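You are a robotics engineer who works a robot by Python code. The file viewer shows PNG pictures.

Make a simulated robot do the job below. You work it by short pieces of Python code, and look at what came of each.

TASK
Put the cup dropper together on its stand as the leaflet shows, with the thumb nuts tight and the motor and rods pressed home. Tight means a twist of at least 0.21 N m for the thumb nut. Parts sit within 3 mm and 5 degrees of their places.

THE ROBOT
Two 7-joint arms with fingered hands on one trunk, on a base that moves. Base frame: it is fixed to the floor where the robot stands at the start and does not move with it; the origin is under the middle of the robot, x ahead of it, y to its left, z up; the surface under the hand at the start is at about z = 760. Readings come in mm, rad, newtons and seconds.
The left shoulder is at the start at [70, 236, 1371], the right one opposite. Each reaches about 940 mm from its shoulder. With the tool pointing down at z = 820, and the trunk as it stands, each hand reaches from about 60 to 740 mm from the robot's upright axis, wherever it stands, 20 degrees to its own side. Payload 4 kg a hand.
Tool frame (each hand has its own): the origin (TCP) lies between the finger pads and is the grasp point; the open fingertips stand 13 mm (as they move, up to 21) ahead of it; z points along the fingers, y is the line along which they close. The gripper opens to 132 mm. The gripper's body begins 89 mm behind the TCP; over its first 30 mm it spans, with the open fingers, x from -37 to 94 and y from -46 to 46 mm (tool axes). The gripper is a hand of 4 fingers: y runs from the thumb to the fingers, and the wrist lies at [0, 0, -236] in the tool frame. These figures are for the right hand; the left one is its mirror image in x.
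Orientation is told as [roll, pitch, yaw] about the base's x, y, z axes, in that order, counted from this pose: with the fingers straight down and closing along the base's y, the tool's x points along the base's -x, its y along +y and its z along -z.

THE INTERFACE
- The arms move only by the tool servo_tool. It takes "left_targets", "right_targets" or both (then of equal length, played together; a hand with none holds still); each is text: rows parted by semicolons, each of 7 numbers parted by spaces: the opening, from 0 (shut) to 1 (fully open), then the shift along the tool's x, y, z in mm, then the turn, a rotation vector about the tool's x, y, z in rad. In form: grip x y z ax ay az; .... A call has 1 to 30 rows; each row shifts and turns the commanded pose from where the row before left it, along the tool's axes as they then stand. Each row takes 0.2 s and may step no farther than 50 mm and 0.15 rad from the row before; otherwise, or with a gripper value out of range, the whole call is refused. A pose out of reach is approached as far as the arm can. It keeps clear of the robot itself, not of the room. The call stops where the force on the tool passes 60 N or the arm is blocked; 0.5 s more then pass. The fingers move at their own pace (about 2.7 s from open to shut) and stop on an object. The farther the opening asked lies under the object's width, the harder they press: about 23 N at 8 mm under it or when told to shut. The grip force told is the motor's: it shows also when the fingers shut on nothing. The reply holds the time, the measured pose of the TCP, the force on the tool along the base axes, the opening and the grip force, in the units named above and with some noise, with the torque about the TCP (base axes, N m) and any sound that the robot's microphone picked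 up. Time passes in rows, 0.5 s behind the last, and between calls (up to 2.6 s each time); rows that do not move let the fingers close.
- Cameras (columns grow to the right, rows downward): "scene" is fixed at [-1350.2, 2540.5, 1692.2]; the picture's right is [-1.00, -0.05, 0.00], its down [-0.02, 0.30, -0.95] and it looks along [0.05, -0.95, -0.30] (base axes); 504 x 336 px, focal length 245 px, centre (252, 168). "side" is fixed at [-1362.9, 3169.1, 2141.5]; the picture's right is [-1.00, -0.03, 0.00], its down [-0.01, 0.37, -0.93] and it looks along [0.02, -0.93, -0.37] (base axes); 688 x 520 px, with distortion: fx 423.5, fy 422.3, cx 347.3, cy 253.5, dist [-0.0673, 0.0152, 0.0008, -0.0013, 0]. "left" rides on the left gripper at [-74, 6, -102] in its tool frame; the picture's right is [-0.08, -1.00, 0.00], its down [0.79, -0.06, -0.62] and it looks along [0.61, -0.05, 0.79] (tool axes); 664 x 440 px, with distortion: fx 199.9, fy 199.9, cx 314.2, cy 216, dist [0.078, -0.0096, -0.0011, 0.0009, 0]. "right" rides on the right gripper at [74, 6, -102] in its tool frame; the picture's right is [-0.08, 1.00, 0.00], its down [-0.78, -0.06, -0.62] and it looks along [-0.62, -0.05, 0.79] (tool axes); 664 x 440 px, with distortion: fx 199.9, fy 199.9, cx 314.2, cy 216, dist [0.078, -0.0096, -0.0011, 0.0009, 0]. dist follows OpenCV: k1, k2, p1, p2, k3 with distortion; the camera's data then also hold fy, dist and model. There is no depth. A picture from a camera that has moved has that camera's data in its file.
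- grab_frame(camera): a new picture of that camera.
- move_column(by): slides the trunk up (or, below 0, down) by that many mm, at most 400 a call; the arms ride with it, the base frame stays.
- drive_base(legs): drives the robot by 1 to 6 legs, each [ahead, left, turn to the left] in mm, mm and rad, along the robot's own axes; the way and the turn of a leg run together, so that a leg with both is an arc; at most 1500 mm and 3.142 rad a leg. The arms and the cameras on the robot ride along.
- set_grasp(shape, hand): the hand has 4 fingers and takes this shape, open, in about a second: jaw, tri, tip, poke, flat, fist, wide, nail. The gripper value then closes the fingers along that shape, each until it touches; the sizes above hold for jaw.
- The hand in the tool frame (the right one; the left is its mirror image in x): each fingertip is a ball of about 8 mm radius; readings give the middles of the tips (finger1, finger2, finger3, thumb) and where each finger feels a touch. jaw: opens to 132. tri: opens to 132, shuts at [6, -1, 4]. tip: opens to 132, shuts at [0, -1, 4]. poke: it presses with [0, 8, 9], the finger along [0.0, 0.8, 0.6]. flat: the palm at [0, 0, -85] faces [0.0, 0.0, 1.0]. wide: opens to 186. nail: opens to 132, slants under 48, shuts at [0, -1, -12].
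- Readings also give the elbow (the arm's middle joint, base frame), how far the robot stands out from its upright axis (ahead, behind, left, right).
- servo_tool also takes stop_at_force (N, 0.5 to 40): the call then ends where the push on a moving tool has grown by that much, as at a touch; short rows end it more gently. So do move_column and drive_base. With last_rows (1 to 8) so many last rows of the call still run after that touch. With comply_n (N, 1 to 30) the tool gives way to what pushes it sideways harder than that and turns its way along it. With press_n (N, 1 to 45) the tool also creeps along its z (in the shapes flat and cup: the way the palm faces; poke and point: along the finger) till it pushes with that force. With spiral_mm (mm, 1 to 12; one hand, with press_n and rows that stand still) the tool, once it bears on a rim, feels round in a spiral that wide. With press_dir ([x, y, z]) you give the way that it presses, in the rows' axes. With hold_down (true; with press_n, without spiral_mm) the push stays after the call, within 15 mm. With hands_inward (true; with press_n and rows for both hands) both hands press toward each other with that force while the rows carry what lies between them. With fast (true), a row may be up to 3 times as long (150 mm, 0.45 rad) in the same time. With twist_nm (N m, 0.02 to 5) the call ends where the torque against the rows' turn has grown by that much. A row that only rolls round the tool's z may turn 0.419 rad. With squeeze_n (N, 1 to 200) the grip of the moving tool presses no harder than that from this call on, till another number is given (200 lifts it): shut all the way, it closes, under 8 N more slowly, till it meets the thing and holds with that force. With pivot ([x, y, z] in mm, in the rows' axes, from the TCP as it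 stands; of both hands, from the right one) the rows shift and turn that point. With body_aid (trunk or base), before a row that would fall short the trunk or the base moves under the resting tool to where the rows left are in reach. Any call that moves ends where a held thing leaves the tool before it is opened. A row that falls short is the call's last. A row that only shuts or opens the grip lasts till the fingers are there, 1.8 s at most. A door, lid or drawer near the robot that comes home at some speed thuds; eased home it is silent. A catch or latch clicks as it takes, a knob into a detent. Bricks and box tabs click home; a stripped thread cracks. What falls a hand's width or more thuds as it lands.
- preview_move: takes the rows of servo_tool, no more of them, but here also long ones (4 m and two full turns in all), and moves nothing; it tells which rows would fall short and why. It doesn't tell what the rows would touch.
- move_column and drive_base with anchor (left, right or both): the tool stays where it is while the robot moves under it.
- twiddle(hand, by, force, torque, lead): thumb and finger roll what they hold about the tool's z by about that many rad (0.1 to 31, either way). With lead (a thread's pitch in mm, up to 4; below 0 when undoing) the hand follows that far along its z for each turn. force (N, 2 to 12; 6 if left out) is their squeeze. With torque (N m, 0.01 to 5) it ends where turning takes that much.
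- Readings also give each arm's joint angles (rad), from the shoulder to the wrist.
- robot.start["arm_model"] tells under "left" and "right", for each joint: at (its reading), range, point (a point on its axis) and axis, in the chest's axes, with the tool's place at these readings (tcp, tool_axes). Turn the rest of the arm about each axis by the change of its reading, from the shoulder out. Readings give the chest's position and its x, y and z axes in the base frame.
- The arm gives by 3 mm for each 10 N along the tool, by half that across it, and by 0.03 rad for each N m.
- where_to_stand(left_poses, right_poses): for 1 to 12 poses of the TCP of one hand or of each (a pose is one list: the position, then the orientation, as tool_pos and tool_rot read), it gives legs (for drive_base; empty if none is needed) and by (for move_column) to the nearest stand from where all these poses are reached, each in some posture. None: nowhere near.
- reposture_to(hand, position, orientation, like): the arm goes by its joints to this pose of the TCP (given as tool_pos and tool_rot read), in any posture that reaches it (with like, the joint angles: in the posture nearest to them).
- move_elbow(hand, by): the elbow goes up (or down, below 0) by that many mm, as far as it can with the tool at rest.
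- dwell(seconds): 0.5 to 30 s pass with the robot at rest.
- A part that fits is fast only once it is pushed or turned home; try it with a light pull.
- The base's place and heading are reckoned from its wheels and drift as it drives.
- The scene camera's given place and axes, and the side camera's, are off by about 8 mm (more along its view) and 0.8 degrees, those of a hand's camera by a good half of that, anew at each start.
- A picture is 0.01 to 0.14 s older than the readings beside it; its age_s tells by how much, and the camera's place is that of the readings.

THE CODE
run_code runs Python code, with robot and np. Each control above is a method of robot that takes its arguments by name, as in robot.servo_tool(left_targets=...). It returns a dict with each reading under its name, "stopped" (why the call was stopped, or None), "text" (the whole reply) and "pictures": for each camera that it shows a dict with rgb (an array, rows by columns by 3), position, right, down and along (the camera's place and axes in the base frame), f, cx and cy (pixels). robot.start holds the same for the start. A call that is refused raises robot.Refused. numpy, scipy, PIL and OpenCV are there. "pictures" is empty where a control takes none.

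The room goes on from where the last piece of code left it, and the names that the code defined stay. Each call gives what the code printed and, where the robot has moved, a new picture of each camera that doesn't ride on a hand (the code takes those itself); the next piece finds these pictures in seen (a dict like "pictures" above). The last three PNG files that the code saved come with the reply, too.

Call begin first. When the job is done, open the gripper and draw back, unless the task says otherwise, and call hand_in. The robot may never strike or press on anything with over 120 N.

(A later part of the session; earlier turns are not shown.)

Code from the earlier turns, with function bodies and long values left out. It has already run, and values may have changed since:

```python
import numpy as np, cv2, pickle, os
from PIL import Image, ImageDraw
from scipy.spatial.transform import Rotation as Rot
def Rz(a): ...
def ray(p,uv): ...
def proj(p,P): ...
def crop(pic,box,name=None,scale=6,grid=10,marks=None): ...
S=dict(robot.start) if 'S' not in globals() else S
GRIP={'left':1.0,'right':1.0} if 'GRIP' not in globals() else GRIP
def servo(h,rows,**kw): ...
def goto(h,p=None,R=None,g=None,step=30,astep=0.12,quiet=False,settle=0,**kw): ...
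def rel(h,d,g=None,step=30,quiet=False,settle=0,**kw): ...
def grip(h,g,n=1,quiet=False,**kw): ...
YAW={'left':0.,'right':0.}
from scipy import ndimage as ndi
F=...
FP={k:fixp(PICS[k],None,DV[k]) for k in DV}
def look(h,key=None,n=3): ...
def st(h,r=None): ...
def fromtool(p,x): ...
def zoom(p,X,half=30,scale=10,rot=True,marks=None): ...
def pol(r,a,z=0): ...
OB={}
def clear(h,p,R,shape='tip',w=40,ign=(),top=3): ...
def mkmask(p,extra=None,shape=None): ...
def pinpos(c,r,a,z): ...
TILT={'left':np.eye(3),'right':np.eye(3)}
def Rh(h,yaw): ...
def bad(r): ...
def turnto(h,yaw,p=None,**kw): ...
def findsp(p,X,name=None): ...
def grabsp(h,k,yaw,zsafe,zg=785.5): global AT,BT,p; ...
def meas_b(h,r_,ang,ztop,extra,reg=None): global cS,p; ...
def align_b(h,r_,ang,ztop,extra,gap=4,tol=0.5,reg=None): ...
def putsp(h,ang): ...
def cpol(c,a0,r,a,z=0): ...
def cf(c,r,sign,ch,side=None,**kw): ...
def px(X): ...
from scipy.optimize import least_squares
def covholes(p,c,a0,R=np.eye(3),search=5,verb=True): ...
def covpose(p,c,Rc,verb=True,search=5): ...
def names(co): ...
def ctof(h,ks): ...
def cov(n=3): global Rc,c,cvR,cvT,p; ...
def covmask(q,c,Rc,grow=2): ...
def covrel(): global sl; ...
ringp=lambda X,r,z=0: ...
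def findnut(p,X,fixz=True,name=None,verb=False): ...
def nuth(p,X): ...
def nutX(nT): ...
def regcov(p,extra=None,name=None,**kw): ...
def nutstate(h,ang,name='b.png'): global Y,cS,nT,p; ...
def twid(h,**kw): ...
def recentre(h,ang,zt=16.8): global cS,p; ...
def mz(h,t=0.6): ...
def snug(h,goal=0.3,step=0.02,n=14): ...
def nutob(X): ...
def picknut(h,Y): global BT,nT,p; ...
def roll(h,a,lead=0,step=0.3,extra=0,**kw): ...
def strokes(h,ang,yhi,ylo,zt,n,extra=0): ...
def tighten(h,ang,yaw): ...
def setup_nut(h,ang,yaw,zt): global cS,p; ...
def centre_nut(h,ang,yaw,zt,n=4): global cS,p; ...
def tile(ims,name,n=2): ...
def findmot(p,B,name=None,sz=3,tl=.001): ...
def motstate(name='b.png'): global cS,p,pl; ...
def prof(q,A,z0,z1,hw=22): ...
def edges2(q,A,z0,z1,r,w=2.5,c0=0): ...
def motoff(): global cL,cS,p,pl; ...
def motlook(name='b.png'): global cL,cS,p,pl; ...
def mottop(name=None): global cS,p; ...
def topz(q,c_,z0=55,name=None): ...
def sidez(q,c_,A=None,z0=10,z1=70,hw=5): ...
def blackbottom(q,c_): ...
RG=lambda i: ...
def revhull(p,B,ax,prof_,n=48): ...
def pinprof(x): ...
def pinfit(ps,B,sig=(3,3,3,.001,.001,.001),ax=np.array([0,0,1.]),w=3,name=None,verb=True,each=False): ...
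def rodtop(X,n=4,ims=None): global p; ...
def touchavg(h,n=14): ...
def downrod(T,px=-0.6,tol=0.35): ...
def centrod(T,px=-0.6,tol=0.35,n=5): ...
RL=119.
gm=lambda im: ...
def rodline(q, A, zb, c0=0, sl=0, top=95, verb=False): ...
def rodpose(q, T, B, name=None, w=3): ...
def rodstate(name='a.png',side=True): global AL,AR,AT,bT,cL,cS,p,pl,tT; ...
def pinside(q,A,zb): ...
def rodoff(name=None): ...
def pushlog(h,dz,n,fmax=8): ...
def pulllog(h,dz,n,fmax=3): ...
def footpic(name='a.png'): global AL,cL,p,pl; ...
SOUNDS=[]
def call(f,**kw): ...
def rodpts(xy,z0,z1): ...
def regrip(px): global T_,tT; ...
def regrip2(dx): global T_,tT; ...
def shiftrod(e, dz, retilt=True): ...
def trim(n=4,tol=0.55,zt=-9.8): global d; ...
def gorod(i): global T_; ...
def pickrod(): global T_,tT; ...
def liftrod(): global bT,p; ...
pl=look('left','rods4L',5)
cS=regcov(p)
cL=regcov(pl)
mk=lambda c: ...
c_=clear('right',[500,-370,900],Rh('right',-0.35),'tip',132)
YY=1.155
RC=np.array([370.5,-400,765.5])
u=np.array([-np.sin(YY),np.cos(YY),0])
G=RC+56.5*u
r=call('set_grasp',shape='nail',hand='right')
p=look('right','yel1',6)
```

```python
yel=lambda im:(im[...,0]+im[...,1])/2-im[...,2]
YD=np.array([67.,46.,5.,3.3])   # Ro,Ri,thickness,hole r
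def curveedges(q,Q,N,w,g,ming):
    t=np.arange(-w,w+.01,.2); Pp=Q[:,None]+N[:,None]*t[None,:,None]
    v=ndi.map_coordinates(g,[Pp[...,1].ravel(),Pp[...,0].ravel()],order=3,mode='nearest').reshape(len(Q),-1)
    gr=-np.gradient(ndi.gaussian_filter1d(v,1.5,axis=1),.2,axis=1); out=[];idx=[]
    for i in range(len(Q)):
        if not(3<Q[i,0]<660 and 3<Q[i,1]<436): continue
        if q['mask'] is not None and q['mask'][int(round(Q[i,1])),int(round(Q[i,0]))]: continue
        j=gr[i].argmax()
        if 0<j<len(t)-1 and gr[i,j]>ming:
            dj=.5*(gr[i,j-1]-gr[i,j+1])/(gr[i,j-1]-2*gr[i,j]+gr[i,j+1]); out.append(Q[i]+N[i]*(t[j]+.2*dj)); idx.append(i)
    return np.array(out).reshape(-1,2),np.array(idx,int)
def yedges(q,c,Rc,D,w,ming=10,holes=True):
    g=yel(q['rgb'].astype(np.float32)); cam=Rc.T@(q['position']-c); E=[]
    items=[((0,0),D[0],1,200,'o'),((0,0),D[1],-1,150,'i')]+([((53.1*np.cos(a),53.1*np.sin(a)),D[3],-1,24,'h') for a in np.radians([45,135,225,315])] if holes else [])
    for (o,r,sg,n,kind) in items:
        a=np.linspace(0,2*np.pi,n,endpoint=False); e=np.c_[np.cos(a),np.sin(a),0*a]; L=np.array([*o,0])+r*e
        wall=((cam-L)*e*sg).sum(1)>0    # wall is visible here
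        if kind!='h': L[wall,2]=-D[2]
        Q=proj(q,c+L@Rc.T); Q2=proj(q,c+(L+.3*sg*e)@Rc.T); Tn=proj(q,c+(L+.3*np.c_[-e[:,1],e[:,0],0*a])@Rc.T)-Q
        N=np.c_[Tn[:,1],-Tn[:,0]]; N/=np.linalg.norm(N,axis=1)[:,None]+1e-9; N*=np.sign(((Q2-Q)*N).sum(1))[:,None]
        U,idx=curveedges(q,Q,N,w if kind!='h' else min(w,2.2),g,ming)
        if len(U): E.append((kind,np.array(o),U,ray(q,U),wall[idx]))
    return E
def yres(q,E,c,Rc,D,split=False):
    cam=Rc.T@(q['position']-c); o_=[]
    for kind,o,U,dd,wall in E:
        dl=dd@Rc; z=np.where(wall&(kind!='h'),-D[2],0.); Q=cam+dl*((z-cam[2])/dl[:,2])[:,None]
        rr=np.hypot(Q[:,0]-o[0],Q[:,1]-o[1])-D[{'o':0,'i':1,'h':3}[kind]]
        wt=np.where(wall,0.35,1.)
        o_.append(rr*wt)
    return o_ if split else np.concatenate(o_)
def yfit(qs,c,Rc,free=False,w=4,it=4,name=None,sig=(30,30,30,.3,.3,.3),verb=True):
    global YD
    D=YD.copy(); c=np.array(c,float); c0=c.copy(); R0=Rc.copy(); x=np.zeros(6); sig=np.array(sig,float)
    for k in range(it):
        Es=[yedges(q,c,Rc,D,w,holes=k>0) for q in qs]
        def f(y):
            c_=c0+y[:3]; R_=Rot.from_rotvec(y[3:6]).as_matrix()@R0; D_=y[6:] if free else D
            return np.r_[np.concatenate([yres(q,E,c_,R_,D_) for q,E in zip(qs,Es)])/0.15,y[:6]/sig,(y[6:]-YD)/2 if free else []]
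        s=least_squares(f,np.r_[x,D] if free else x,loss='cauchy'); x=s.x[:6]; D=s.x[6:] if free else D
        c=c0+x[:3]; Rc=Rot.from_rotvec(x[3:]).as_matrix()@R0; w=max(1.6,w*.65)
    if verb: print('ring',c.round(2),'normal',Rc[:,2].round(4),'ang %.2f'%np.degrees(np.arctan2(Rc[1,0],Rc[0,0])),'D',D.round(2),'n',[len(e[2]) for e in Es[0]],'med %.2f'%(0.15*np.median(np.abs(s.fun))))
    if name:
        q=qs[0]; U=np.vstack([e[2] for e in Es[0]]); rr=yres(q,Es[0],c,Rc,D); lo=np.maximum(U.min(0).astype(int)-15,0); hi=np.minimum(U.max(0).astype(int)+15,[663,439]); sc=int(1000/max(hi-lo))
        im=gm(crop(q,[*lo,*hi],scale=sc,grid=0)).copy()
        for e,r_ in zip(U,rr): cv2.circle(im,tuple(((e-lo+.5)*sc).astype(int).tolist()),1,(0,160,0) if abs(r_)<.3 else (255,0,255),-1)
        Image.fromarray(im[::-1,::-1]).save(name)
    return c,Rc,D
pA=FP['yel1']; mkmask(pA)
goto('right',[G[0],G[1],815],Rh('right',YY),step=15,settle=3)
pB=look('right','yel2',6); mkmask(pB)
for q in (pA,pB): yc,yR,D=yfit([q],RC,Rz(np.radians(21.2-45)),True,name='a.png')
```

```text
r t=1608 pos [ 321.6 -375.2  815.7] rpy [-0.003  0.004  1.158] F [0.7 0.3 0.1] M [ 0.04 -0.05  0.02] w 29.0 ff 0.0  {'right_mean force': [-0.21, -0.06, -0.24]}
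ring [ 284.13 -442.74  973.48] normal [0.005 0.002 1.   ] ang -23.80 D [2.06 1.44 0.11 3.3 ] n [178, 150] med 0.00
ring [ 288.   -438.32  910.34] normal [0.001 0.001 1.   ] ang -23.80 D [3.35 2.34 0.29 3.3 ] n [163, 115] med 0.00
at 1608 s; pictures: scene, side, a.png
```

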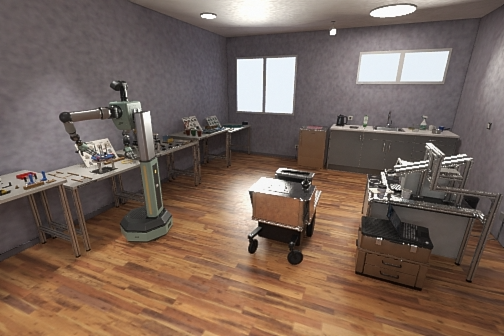

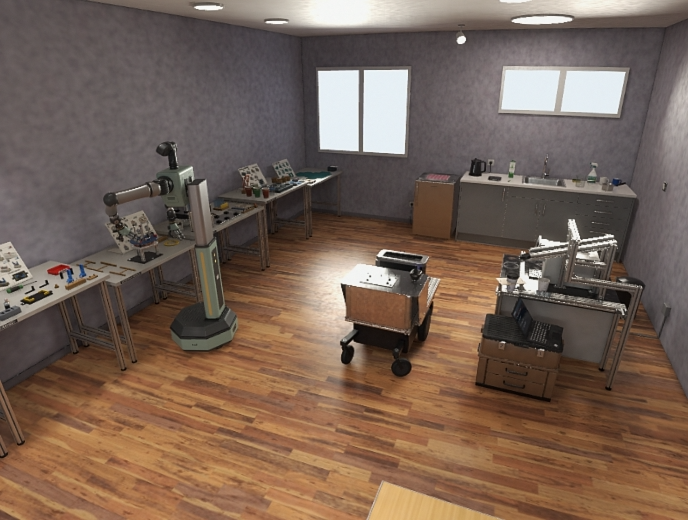

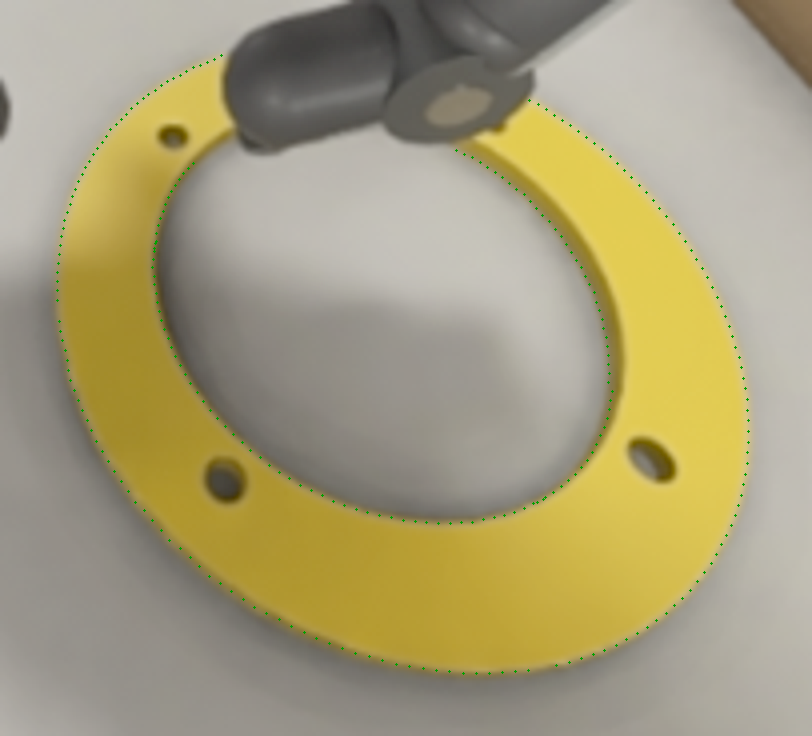

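```python
def yres(q,E,c,Rc,D,split=False):
    cam=Rc.T@(q['position']-c); o_=[]
    for kind,o,U,dd,wall in E:
        dl=dd@Rc; z=np.where(wall&(kind!='h'),-D[2],0.); Q=cam+dl*((z-cam[2])/dl[:,2])[:,None]
        rr=np.hypot(Q[:,0]-o[0],Q[:,1]-o[1])-D[{'o':0,'i':1,'h':3}[kind]]
        wt=np.where(wall,0.35,1.)*150/np.linalg.norm(Q-cam,axis=1)
        o_.append(rr*wt)
    return o_ if split else np.concatenate(o_)
for q in (pA,pB):
    yc,yR,D=yfit([q],RC,Rz(np.radians(21.2-45)),False,sig=(30,30,1,.01,.01,.3))
    yc,yR,D=yfit([q],yc,yR,True,name='a.png',w=2.5)
```

```text
ring [ 370.29 -399.    761.79] normal [-0.01  -0.009  1.   ] ang -23.72 D [67.  46.   5.   3.3] n [178, 150, 24, 24, 24, 24] med 0.13
ring [ 369.24 -399.45  765.27] normal [ 0.001 -0.     1.   ] ang -23.82 D [65.93 45.95  2.93  3.32] n [178, 150, 24, 24, 24, 24] med 0.04
ring [ 371.59 -398.45  764.54] normal [-0.012 -0.006  1.   ] ang -23.64 D [67.  46.   5.   3.3] n [163, 115, 11, 24, 24, 24] med 0.14
ring [ 370.66 -398.86  767.06] normal [-0.002  0.     1.   ] ang -23.87 D [65.91 46.02  5.37  3.57] n [163, 115, 11, 24, 24, 24] med 0.05
at 1608 s; pictures: a.png
```

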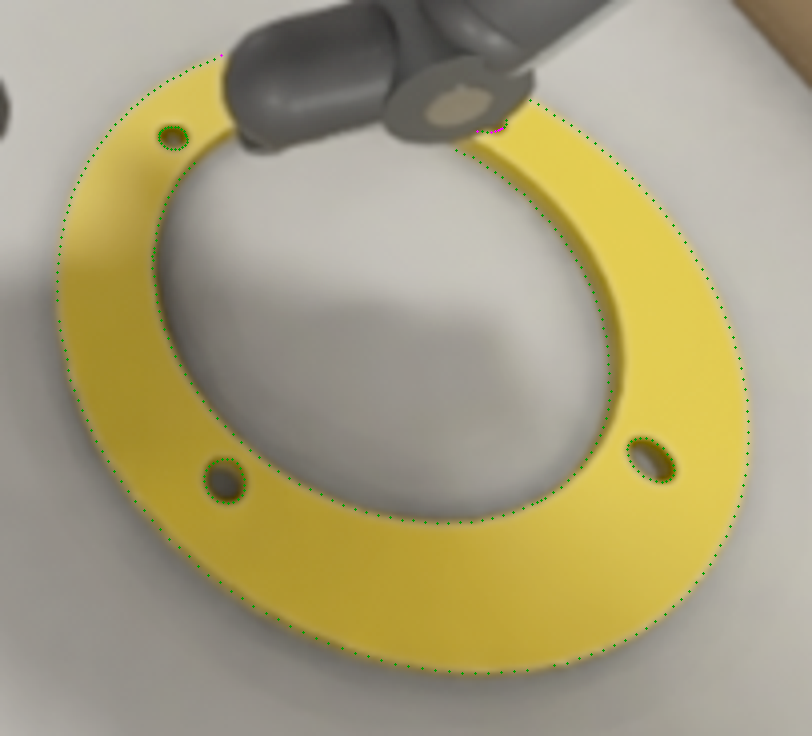

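```python
YD=np.array([65.92,46.0,5.4,3.55]); YY=np.radians(-23.85+90)
grip('right',32/132,2,quiet=True)
def yintool(q,c,Rc):
    tp,Rt=q['tool']; return Rt.T@(c-tp),Rt.T@Rc
u=np.array([-np.sin(YY),np.cos(YY),0]); G=yc+57*u
goto('right',[G[0],G[1],778],Rh('right',YY),step=10,settle=3); YAW['right']=YY
p=look('right',None,4); mkmask(p); yc,yR,_=yfit([p],yc,yR,name='a.png'); cT,RT=yintool(p,yc,yR); print(cT)
```

```text
r t=1610 pos [ 316.6 -374.1  778.2] rpy [ 0.002 -0.003  1.157] F [-0.4 -0.1 -0.2] M [-0.01 -0.01  0.02] w 31.5 ff 0.0  {'right_mean force': [-0.19, 0.16, -0.18]}
ring [ 371.37 -398.16  765.61] normal [-0.001 -0.     1.   ] ang -23.87 D [65.92 46.    5.4   3.55] n [171, 117, 24, 24, 24] med 0.06
[ -0.36  -58.407  12.074]
at 1610 s; pictures: scene, side, a.png
```

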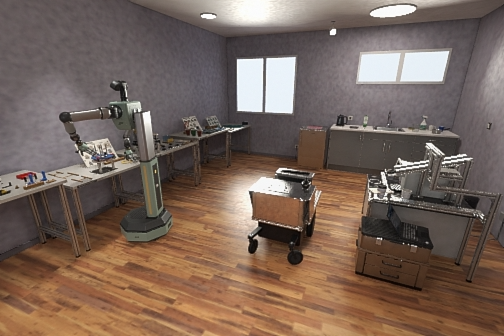

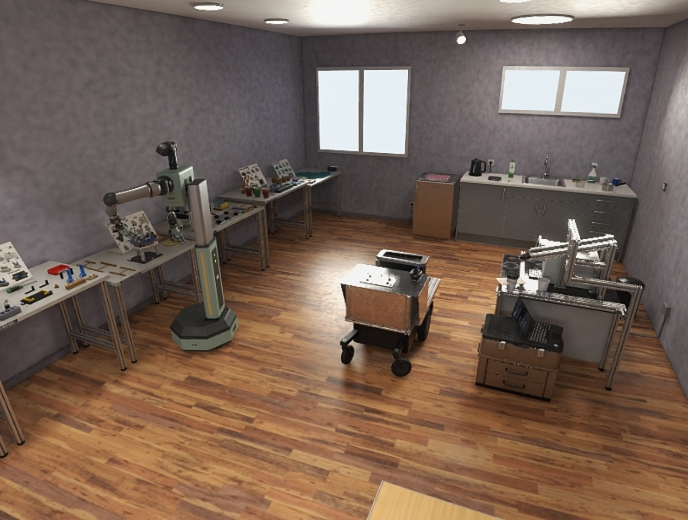

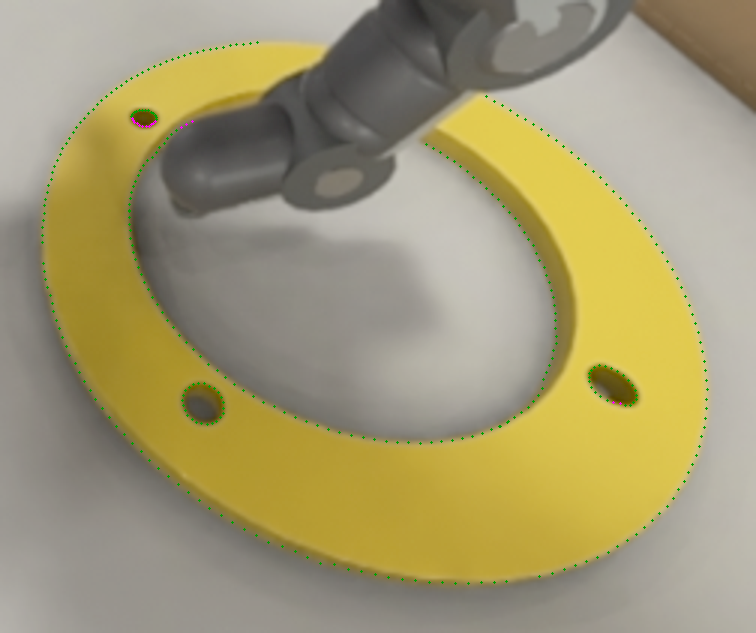

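```python
tp,Rt=p['tool']; d=Rt@(cT-np.array([-0.5,-57,cT[2]])); rel('right',[d[0],d[1],-8],step=3,settle=2,quiet=True)
r=rel('right',[0,0,-20],step=1.5,stop_at_force=2,settle=1); print(r['stopped'],r['right_fingertips'])
p=look('right',None,4); mkmask(p); yc,yR,_=yfit([p],yc,yR); cT,RT=yintool(p,yc,yR); print(cT)
Image.fromarray(gm(zoom(p,fromtool(p,[0,0,-5]),80,6))[::-1,::-1]).save('a.png')
```

```text
r t=1614 pos [ 317.4 -376.8  757.2] rpy [ 0.002 -0.003  1.157] F [-0.2  0.7  1.7] M [ 0.   -0.01 -0.02] w 32.2 ff 0.1 | STOP: stopped in row 12 (right hand): the force on the tool changed by as much as was asked; the commanded pose now  {'right_touch': [None, None, None, [0.5, -25.6, -2.4]]}
stopped in row 12 (right hand): the force on the tool changed by as much as was asked; the commanded pose now lies on the row's line, as far along as the tool got [[22.6, 101.2, -10.9], [0.2, 23.8, -11.0], [-23.3, 102.4, -12.9], [-0.4, -25.4, -11.5]]
ring [ 370.51 -397.73  764.55] normal [-0.    -0.002  1.   ] ang -23.61 D [65.92 46.    5.4   3.55] n [166, 100, 24, 24, 24] med 0.06
[ -1.97  -56.975  -9.045]
at 1614 s; pictures: scene, side, a.png
```

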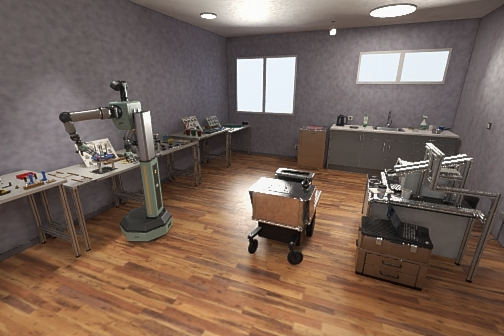

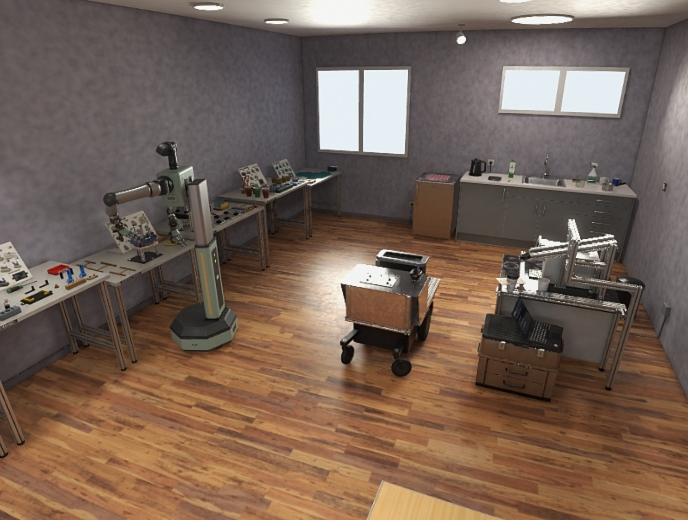

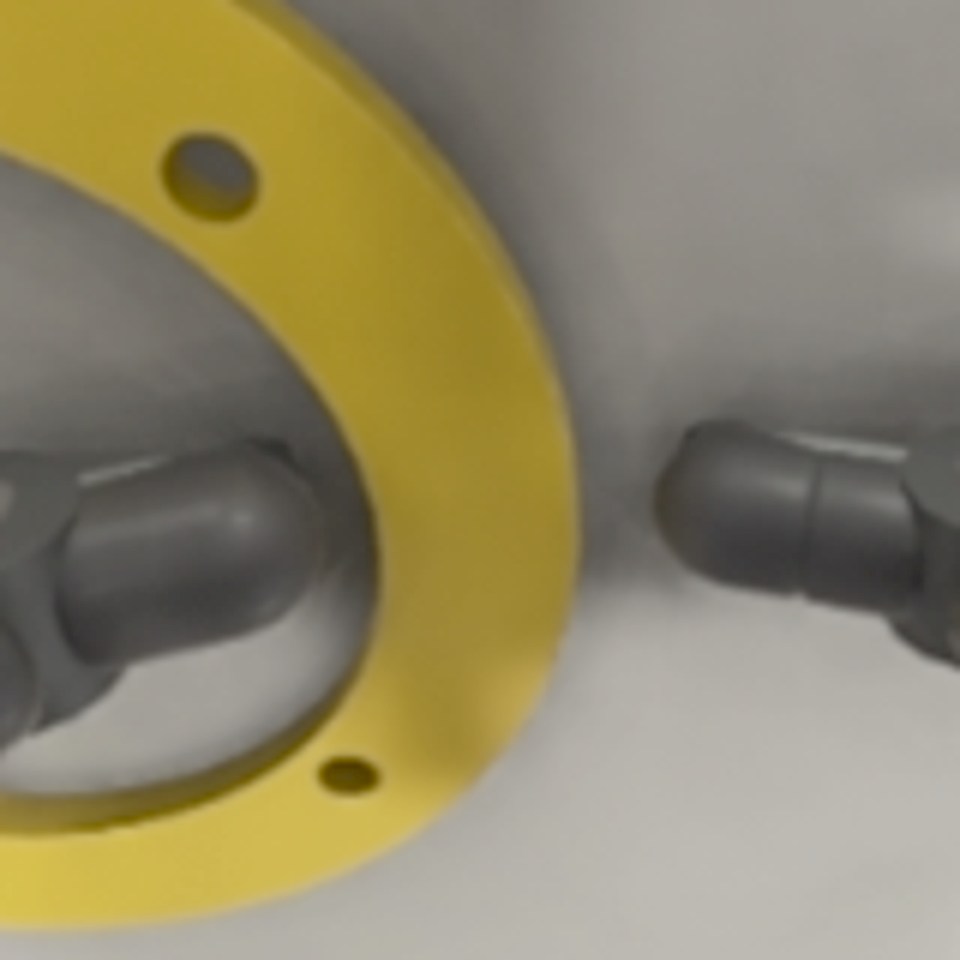

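```python
r=servo('right',[[0,0,0,0,0,0,0]]*4,squeeze_n=5,press_n=3); GRIP['right']=0; print(r['text'][-1400:])
p=look('right',None,4); mkmask(p); yc,yR,_=yfit([p],yc,yR); cT,RT=yintool(p,yc,yR); print(cT)
Image.fromarray(gm(zoom(p,fromtool(p,[0,0,-5]),60,8))[::-1,::-1]).save('a.png')
```

```text
t: 1615.7
left_tool_pos: [425.0, 168.4, 999.9]
left_tool_rot: [0.0, 0.48, 1.42]
left_wrist_force: [0.2, 0.2, -0.9]
left_mean force: [0.22, 0.11, -0.18]
left_moment: [-0.02, -0.03, -0.02]
left_gripper_width: 131.8
left_finger_force: 0.1
left_shape: tip
left_fingertips: [[-22.7, 102.5, -12.2], [-0.4, 73.5, 4.7], [22.6, 101.0, -11.1], [-0.2, -75.6, 4.4]]
left_joint angles: [1.559, 0.948, -2.11, 1.962, -0.717, 0.129, -0.785]
left_elbow: [291.7, 503.7, 1420.9]
right_tool_pos: [316.3, -375.1, 757.9]
right_tool_rot: [0.018, -0.003, 1.158]
right_wrist_force: [-1.5, 0.8, 3.8]
right_mean force: [-1.73, 0.63, 3.93]
right_moment: [0.19, 0.42, 0.0]
right_gripper_width: 14.1
right_finger_force: 5.2
right_shape: nail
right_fingertips: [[22.8, 97.3, -6.3], [-1.0, 14.0, -11.1], [-22.2, 95.6, -6.1], [0.0, -18.4, -13.1]]
right_touch: [[23.0, 97.0, -0.5], [0.9, 7.7, -8.5], [-23.8, 96.3, 0.0], [0.1, -11.2, -10.0]]
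right_joint angles: [0.974, 1.004, -2.135, 1.614, -0.499, -0.332, -0.639]
right_elbow: [240.6, -512.7, 1312.1]
right joints allow a turn about the tool's z of: [4.014, -2.443]
trunk travel left (down, up): [-922.0, 18.0]
robot x, y, heading: [4.9, -1.1, 0.009]
stands out: [512.0, 288.0, 583.0, 594.0]
chest position: [5.9, -0.8, 1442.0]
chest axes: [[0.9999, 0.0102, -0.0025], [-0.0102, 0.9999, -0.0001], [0.0025, 0.0001, 1.0]]
ring [ 368.27 -396.95  766.35] normal [-0.002 -0.004  1.   ] ang -23.75 D [65.92 46.    5.4   3.55] n [156, 88, 24, 24, 24] med 0.07
[ -1.477 -58.024  -9.336]
at 1616 s; pictures: scene, side, a.png
```

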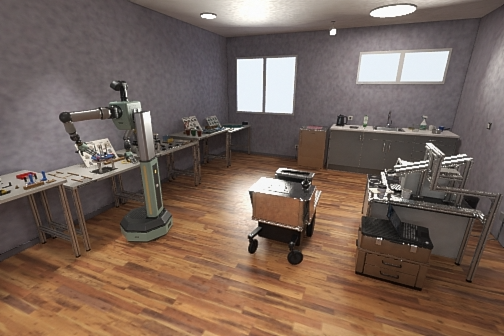

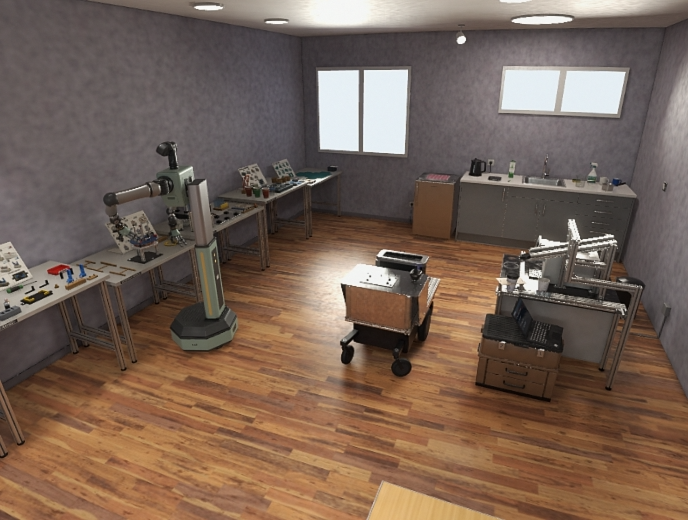

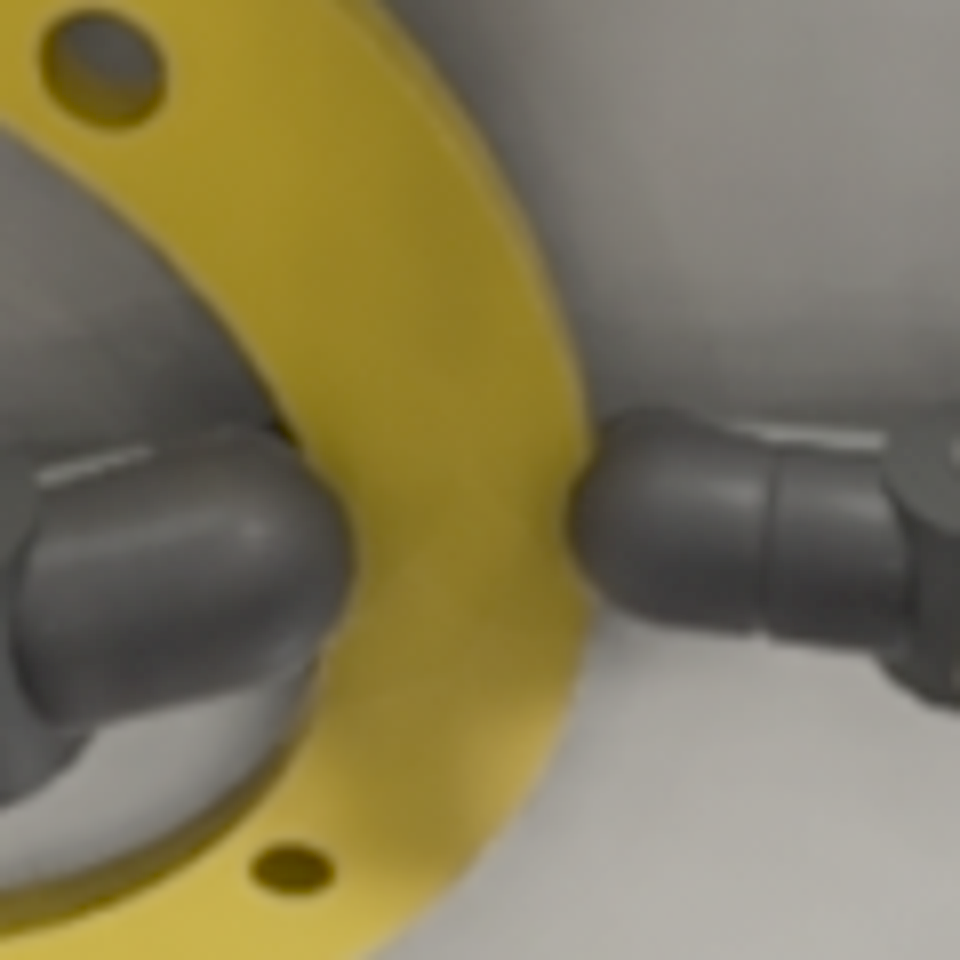

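```python
grip('right',32/132,3); rel('right',[0,0,60],step=8,quiet=True)
goto('right',[yc[0],yc[1],830],Rh('right',YY),settle=1,quiet=True)
r=call('set_grasp',shape='wide',hand='right'); GRIP['right']=1.0; print(r['right_fingertips'],r['right_gripper_width'])
for w in (160,146,132,120,146):
    grip('right',w/186,3,quiet=True); print(w,S['right_gripper_width'],S['right_fingertips'])
p=look('right','yel3',4); Image.fromarray(gm(crop(p,[60,0,600,380],scale=2,grid=0))[::-1,::-1]).save('a.png')
p['mask']=None; yc,yR,_=yfit([p],yc,yR)
```

```text
r t=1618 pos [ 315.5 -375.8  758.3] rpy [ 0.03  -0.004  1.156] F [-0.6  0.   0.4] M [-0.02 -0.02  0.02] w 31.9 ff 0.1  {'right_mean force': [0.01, 0.39, 0.5]}
[[22.7, 100.9, -11.8], [0.0, 99.0, -9.8], [-23.1, 102.5, -12.4], [-0.2, -96.7, -12.6]] 184.1
160 160.5 [[22.9, 87.9, -2.6], [-0.6, 88.3, -3.7], [-23.3, 87.1, -3.7], [-0.6, -90.2, -5.3]]
146 142.8 [[22.7, 81.4, 1.1], [-0.4, 81.1, 0.2], [-23.2, 81.1, 1.5], [-0.7, -83.3, -0.1]]
132 131.8 [[23.1, 73.9, 5.1], [0.1, 73.9, 5.7], [-23.1, 73.7, 5.3], [0.5, -75.8, 4.2]]
120 118.1 [[23.1, 67.8, 4.2], [0.4, 69.0, 5.2], [-23.4, 67.7, 5.0], [-1.1, -69.8, 3.9]]
146 146.6 [[22.5, 80.5, 0.5], [0.3, 81.6, 0.6], [-22.8, 81.2, 1.5], [0.1, -82.5, -0.2]]
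ring [ 368.03 -397.65  766.77] normal [-0.    -0.002  1.   ] ang -23.61 D [65.92 46.    5.4   3.55] n [200, 150, 24, 24, 24, 24] med 0.05
at 1631 s; pictures: scene, side, a.png
```

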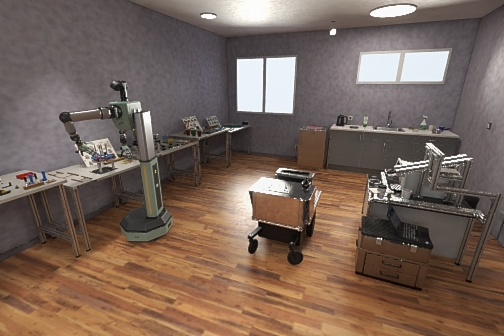

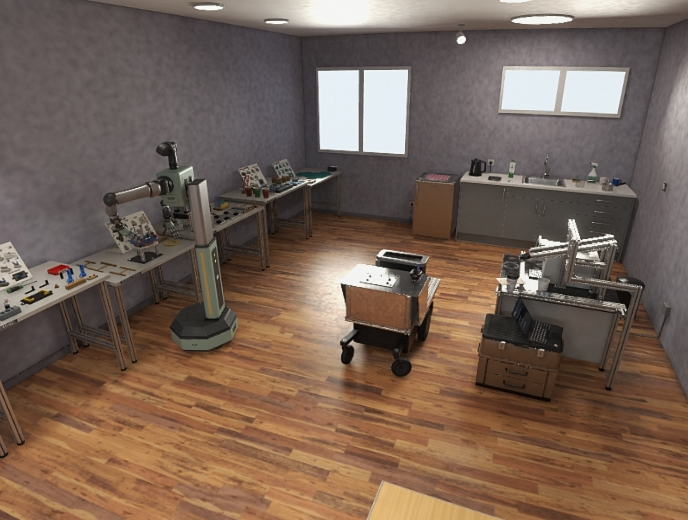

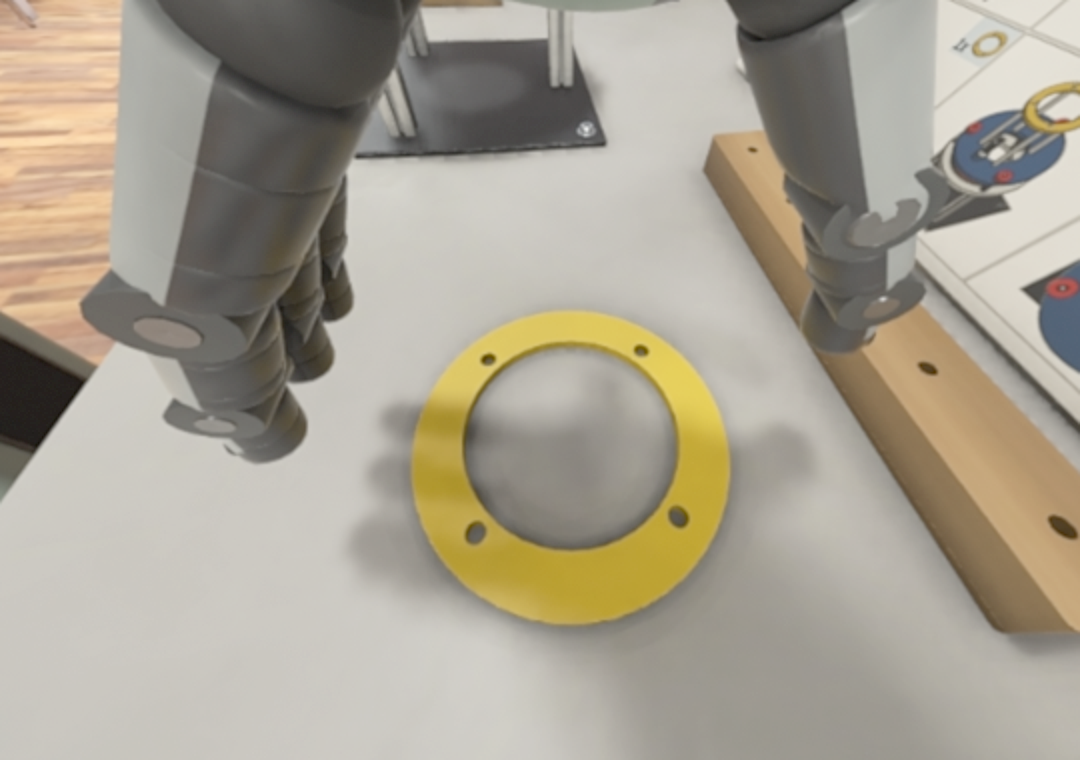

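```python
try: print(clear('right',[yc[0],yc[1],770],Rh('right',YY),'jaw',140,ign=('yellow','tableL','tableR')))
except Exception as e: print(e)
grip('right',141/186,3,quiet=True); print(S['right_gripper_width'],S['right_fingertips'])
def mkmask2(q):
    mkmask(q,shape='jaw'); return q
u=np.array([-np.sin(YY),np.cos(YY),0])
goto('right',yc+1.0*u+[0,0,788-yc[2]],Rh('right',YY),step=10,settle=3)
p=mkmask2(look('right',None,4)); yc,yR,_=yfit([p],yc,yR,name='a.png'); cT,RT=yintool(p,yc,yR); print(cT)
```

```text
[(37.9, 'rack'), (124.1, 'leaflet'), (196.2, 'plate')]
140.4 [[23.1, 79.0, 2.8], [0.5, 79.6, 2.7], [-23.3, 78.3, 1.9], [0.5, -79.7, 0.8]]
r t=1633 pos [ 366.7 -397.3  786.8] rpy [-0.001  0.     1.157] F [0.1 0.7 0.6] M [0.   0.01 0.01] w 140.1 ff 0.0  {'right_mean force': [-0.09, -0.15, -0.14]}
ring [ 368.33 -395.76  765.11] normal [-0.001 -0.001  1.   ] ang -23.51 D [65.92 46.    5.4   3.55] n [200, 144, 24, 24, 24, 24] med 0.06
[-0.898 -1.489 20.644]
at 1633 s; pictures: scene, side, a.png
```

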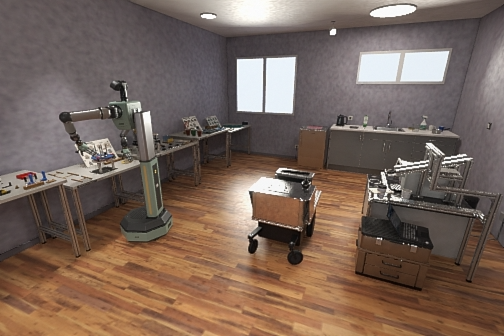

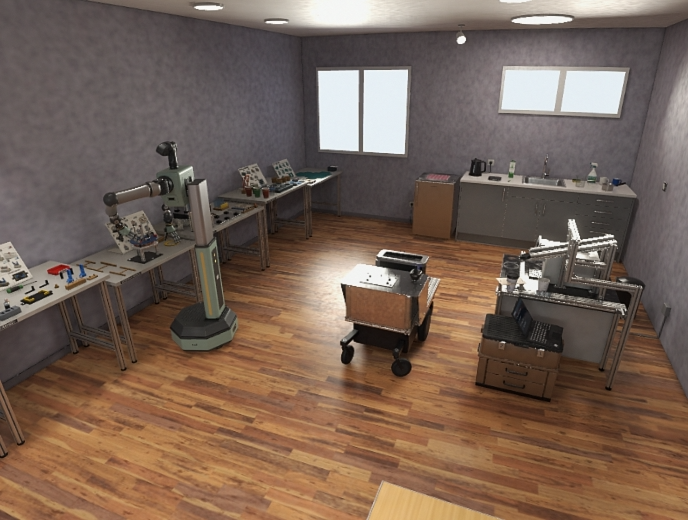

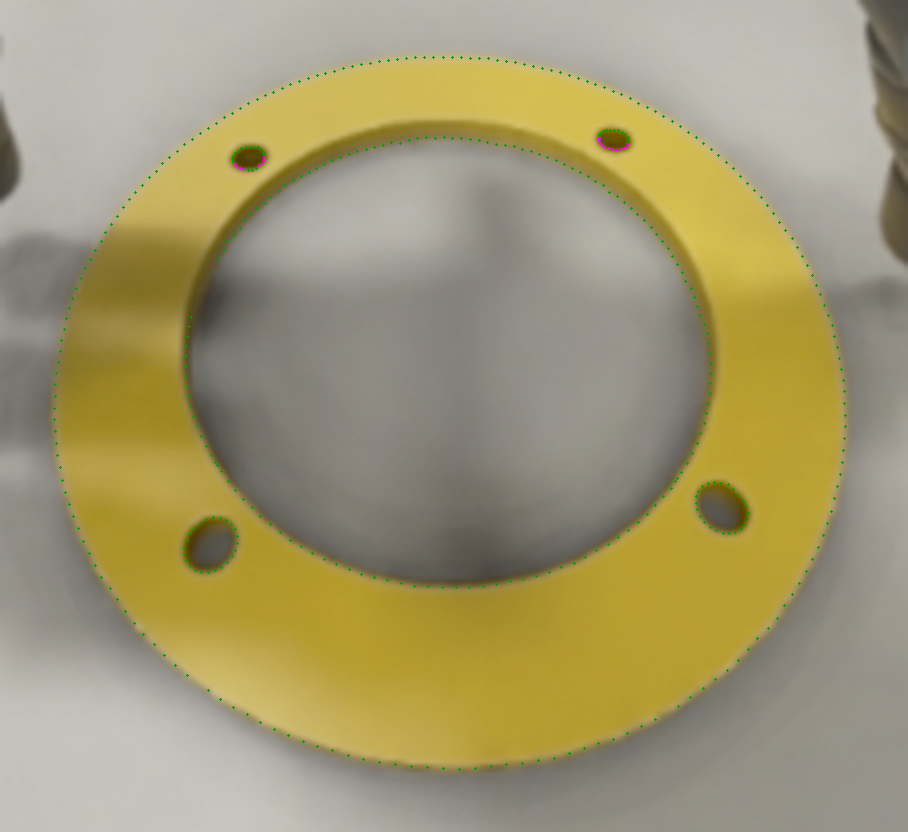

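```python
r=rel('right',[0,0,-10],step=2.5,stop_at_force=2,settle=1,quiet=True); print(r['stopped'])
if not r['stopped']:
    r=rel('right',[0,0,-12],step=1.2,stop_at_force=2,settle=1); print(r['stopped'],r['right_fingertips'])
p=mkmask2(look('right',None,4)); yc,yR,_=yfit([p],yc,yR); cT,RT=yintool(p,yc,yR); print(cT)
Image.fromarray(gm(crop(p,[100,40,540,330],scale=2.4,grid=0))[::-1,::-1]).save('a.png')
```

```text
None
r t=1637 pos [ 366.1 -398.6  770.1] rpy [0.001 0.    1.157] F [ 0.3 -0.6  1.2] M [ 0.03  0.06 -0.03] w 145.0 ff 0.1 | STOP: stopped in row 8 (right hand): the force on the tool changed by as much as was asked; the commanded pose now l {'right_touch': [None, [-0.6, 78.4, 9.2], None, None]}
stopped in row 8 (right hand): the force on the tool changed by as much as was asked; the commanded pose now lies on the row's line, as far along as the tool got [[23.1, 79.0, 2.8], [0.5, 79.6, 2.7], [-23.3, 78.3, 1.9], [-0.6, -79.4, 0.3]]
ring [ 369.37 -398.45  765.29] normal [-0.001 -0.002  1.   ] ang -23.54 D [65.92 46.    5.4   3.55] n [200, 139, 24, 24, 24, 24] med 0.09
[-1.514 -1.182  3.817]
at 1637 s; pictures: scene, side, a.png
```

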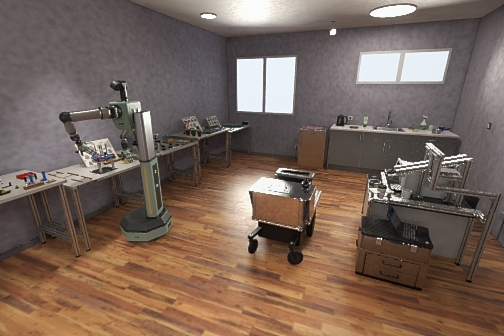

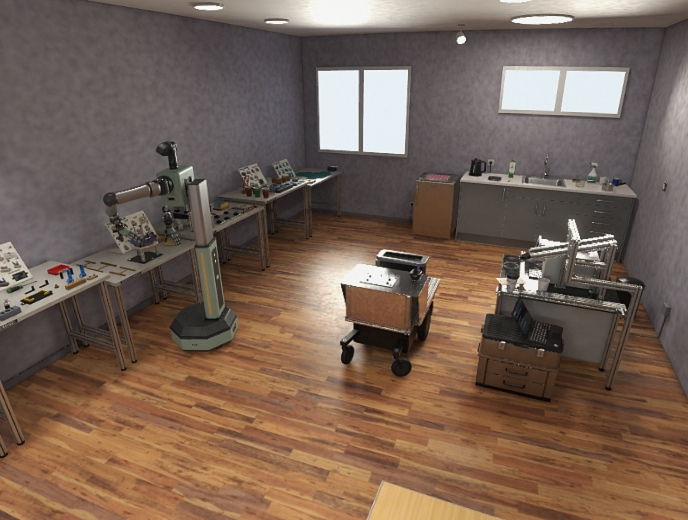

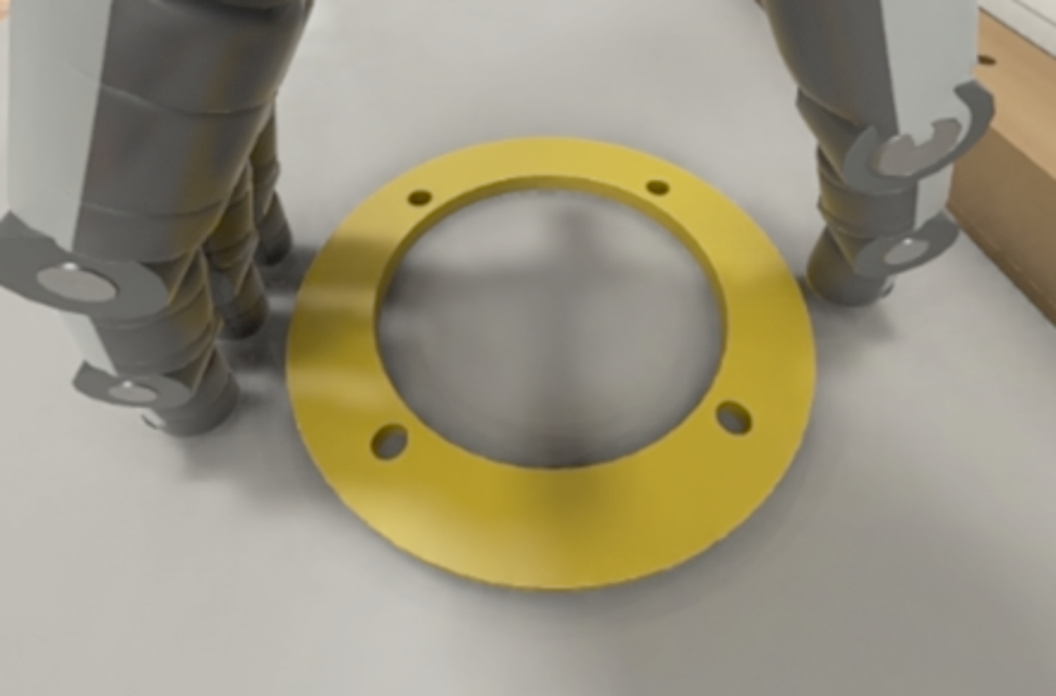

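```python
g=GRIP['right']; servo('right',[[g,0,0,-1.6,-0.008,0,0],[g,0,0,0,0,0,0]])
r=servo('right',[[0,0,0,0,0,0,0]]*4,squeeze_n=10); GRIP['right']=0; st('right'); print(r['right_fingertips'])
p=mkmask2(look('right',None,4)); yc,yR,_=yfit([p],yc,yR); cT,RT=yintool(p,yc,yR); print(cT)
Image.fromarray(gm(crop(p,[100,40,540,330],scale=2.4,grid=0))[::-1,::-1]).save('a.png')
```

```text
r t=1639 pos [ 366.9 -396.4  771.5] rpy [0.008 0.004 1.158] F [-0.2  0.3  1.5] M [ 0.   -0.07  0.  ] w 122.0 ff 10.5  {'right_touch': [[20.6, 58.6, 4.4], [-0.1, 63.8, 6.5], [-21.8, 60.8, 5.5], [-0.3, -69.2, 5.4]], 'right_mean force': [0.08, 0.07, 1.25]}
[[23.3, 64.7, 4.5], [-0.5, 69.2, 4.8], [-22.9, 65.6, 5.1], [-0.1, -75.7, 3.1]]
ring [ 370.37 -399.74  766.71] normal [ 0.007 -0.005  1.   ] ang -23.65 D [65.92 46.    5.4   3.55] n [164, 142, 24, 24, 24, 24] med 0.08
[-1.233 -3.095  5.402]
at 1639 s; pictures: scene, side, a.png
```

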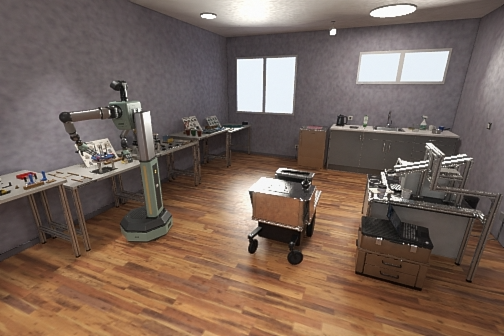

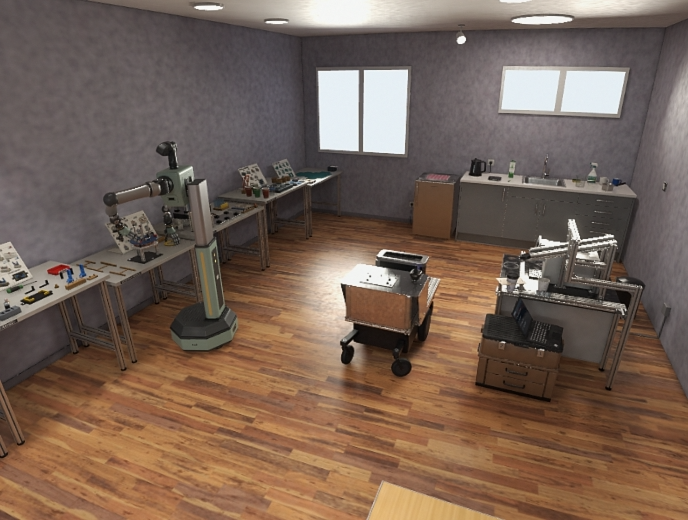

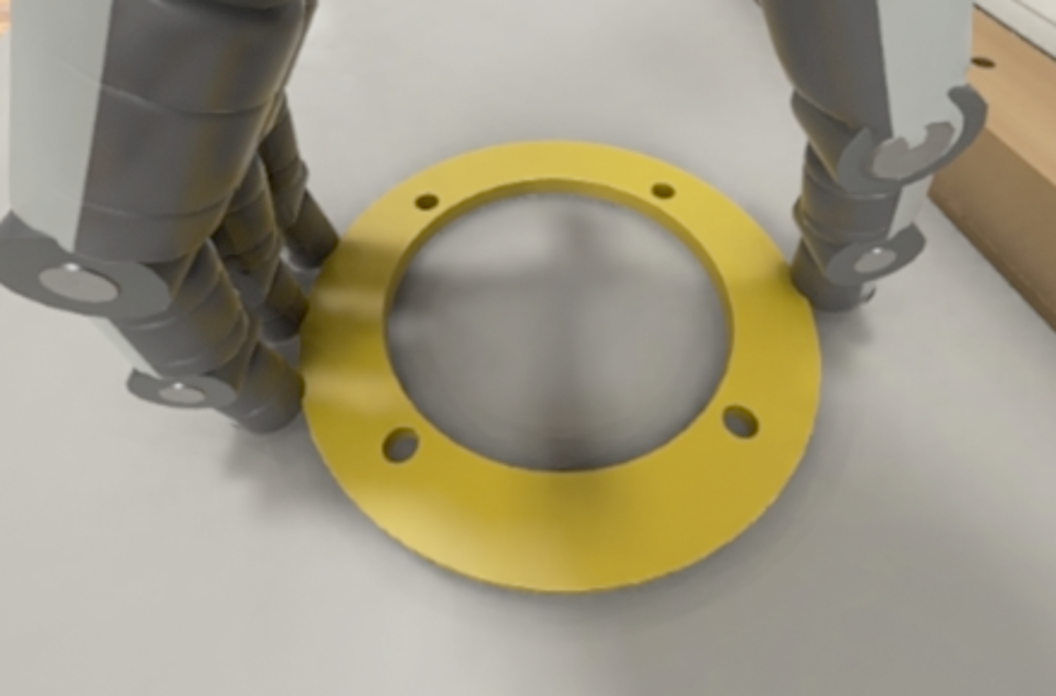

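```python
def yhand(name=None,n=4):
    global p,cT,RT,yc,yR
    p=mkmask2(look('right',None,n)); tp,Rt=p['tool']
    yc,yR,_=yfit([p],tp+Rt@cT,Rt@RT,name=name,w=3,it=3,verb=False); cT,RT=yintool(p,yc,yR)
    print('ring in tool',cT.round(2),'n',RT[:,2].round(4),'world',yc.round(1),yR[:,2].round(4),'ang %.2f'%np.degrees(np.arctan2(yR[1,0],yR[0,0])),'w',S['right_gripper_width'])
r=rel('right',[0,0,6],step=1.5,settle=2); print(r['stopped']); yhand()
for i in range(3):
    r=call('dwell',seconds=4); print(r.get('right_touch'),r['right_fingertips'],r['right_mean force']); yhand()
```

```text
r t=1640 pos [ 366.9 -397.6  776.3] rpy [0.01  0.004 1.158] F [ 0.6  0.1 -0.7] M [0.02 0.02 0.01] w 120.7 ff 10.2  {'right_touch': [[21.8, 59.6, 4.8], [0.6, 61.5, 5.6], [-20.6, 58.7, 5.7], [0.1, -68.6, 5.6]], 'right_mean force': [-0.09, -0.22, -0.73]}
None
ring in tool [-1.29 -3.19  6.08] n [ 0.004 -0.008 -1.   ] world [ 369.5 -399.   770.9] [ 0.016 -0.006  1.   ] ang -23.59 w 120.7
[[20.8, 58.4, 5.5], [-0.8, 61.8, 4.7], [-20.7, 59.0, 4.5], [-0.1, -69.7, 5.3]] [[22.6, 63.3, 4.6], [-0.2, 67.6, 5.4], [-22.8, 63.4, 4.8], [-0.1, -75.4, 3.1]] [0.1, 0.0, -0.63]
ring in tool [-1.28 -3.84  6.14] n [-0.012 -0.007 -1.   ] world [ 370.  -399.2  770.6] [0.022 0.008 1.   ] ang -23.55 w 121.8
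[[20.6, 57.9, 4.4], [-0.7, 62.2, 5.4], [-21.1, 58.6, 4.6], [-0.6, -69.2, 5.9]] [[22.6, 63.3, 4.6], [-0.2, 67.6, 5.4], [-22.7, 65.3, 5.2], [-0.1, -75.4, 3.1]] [-0.02, -0.12, -0.48]
ring in tool [-1.28 -3.8   6.06] n [-0.008 -0.008 -1.   ] world [ 369.9 -399.2  770.7] [0.022 0.004 1.   ] ang -23.50 w 121.7
[[21.4, 57.8, 5.5], [0.1, 61.9, 4.5], [-20.5, 58.7, 5.0], [-0.9, -68.9, 5.6]] [[22.6, 63.3, 4.6], [-0.2, 67.6, 5.4], [-22.7, 65.3, 5.2], [-0.1, -75.4, 3.1]] [-0.04, -0.02, -0.78]
ring in tool [-1.29 -3.81  6.1 ] n [-0.008 -0.008 -1.   ] world [ 369.9 -399.2  770.7] [0.022 0.004 1.   ] ang -23.53 w 121.7
at 1653 s; pictures: scene, side
```

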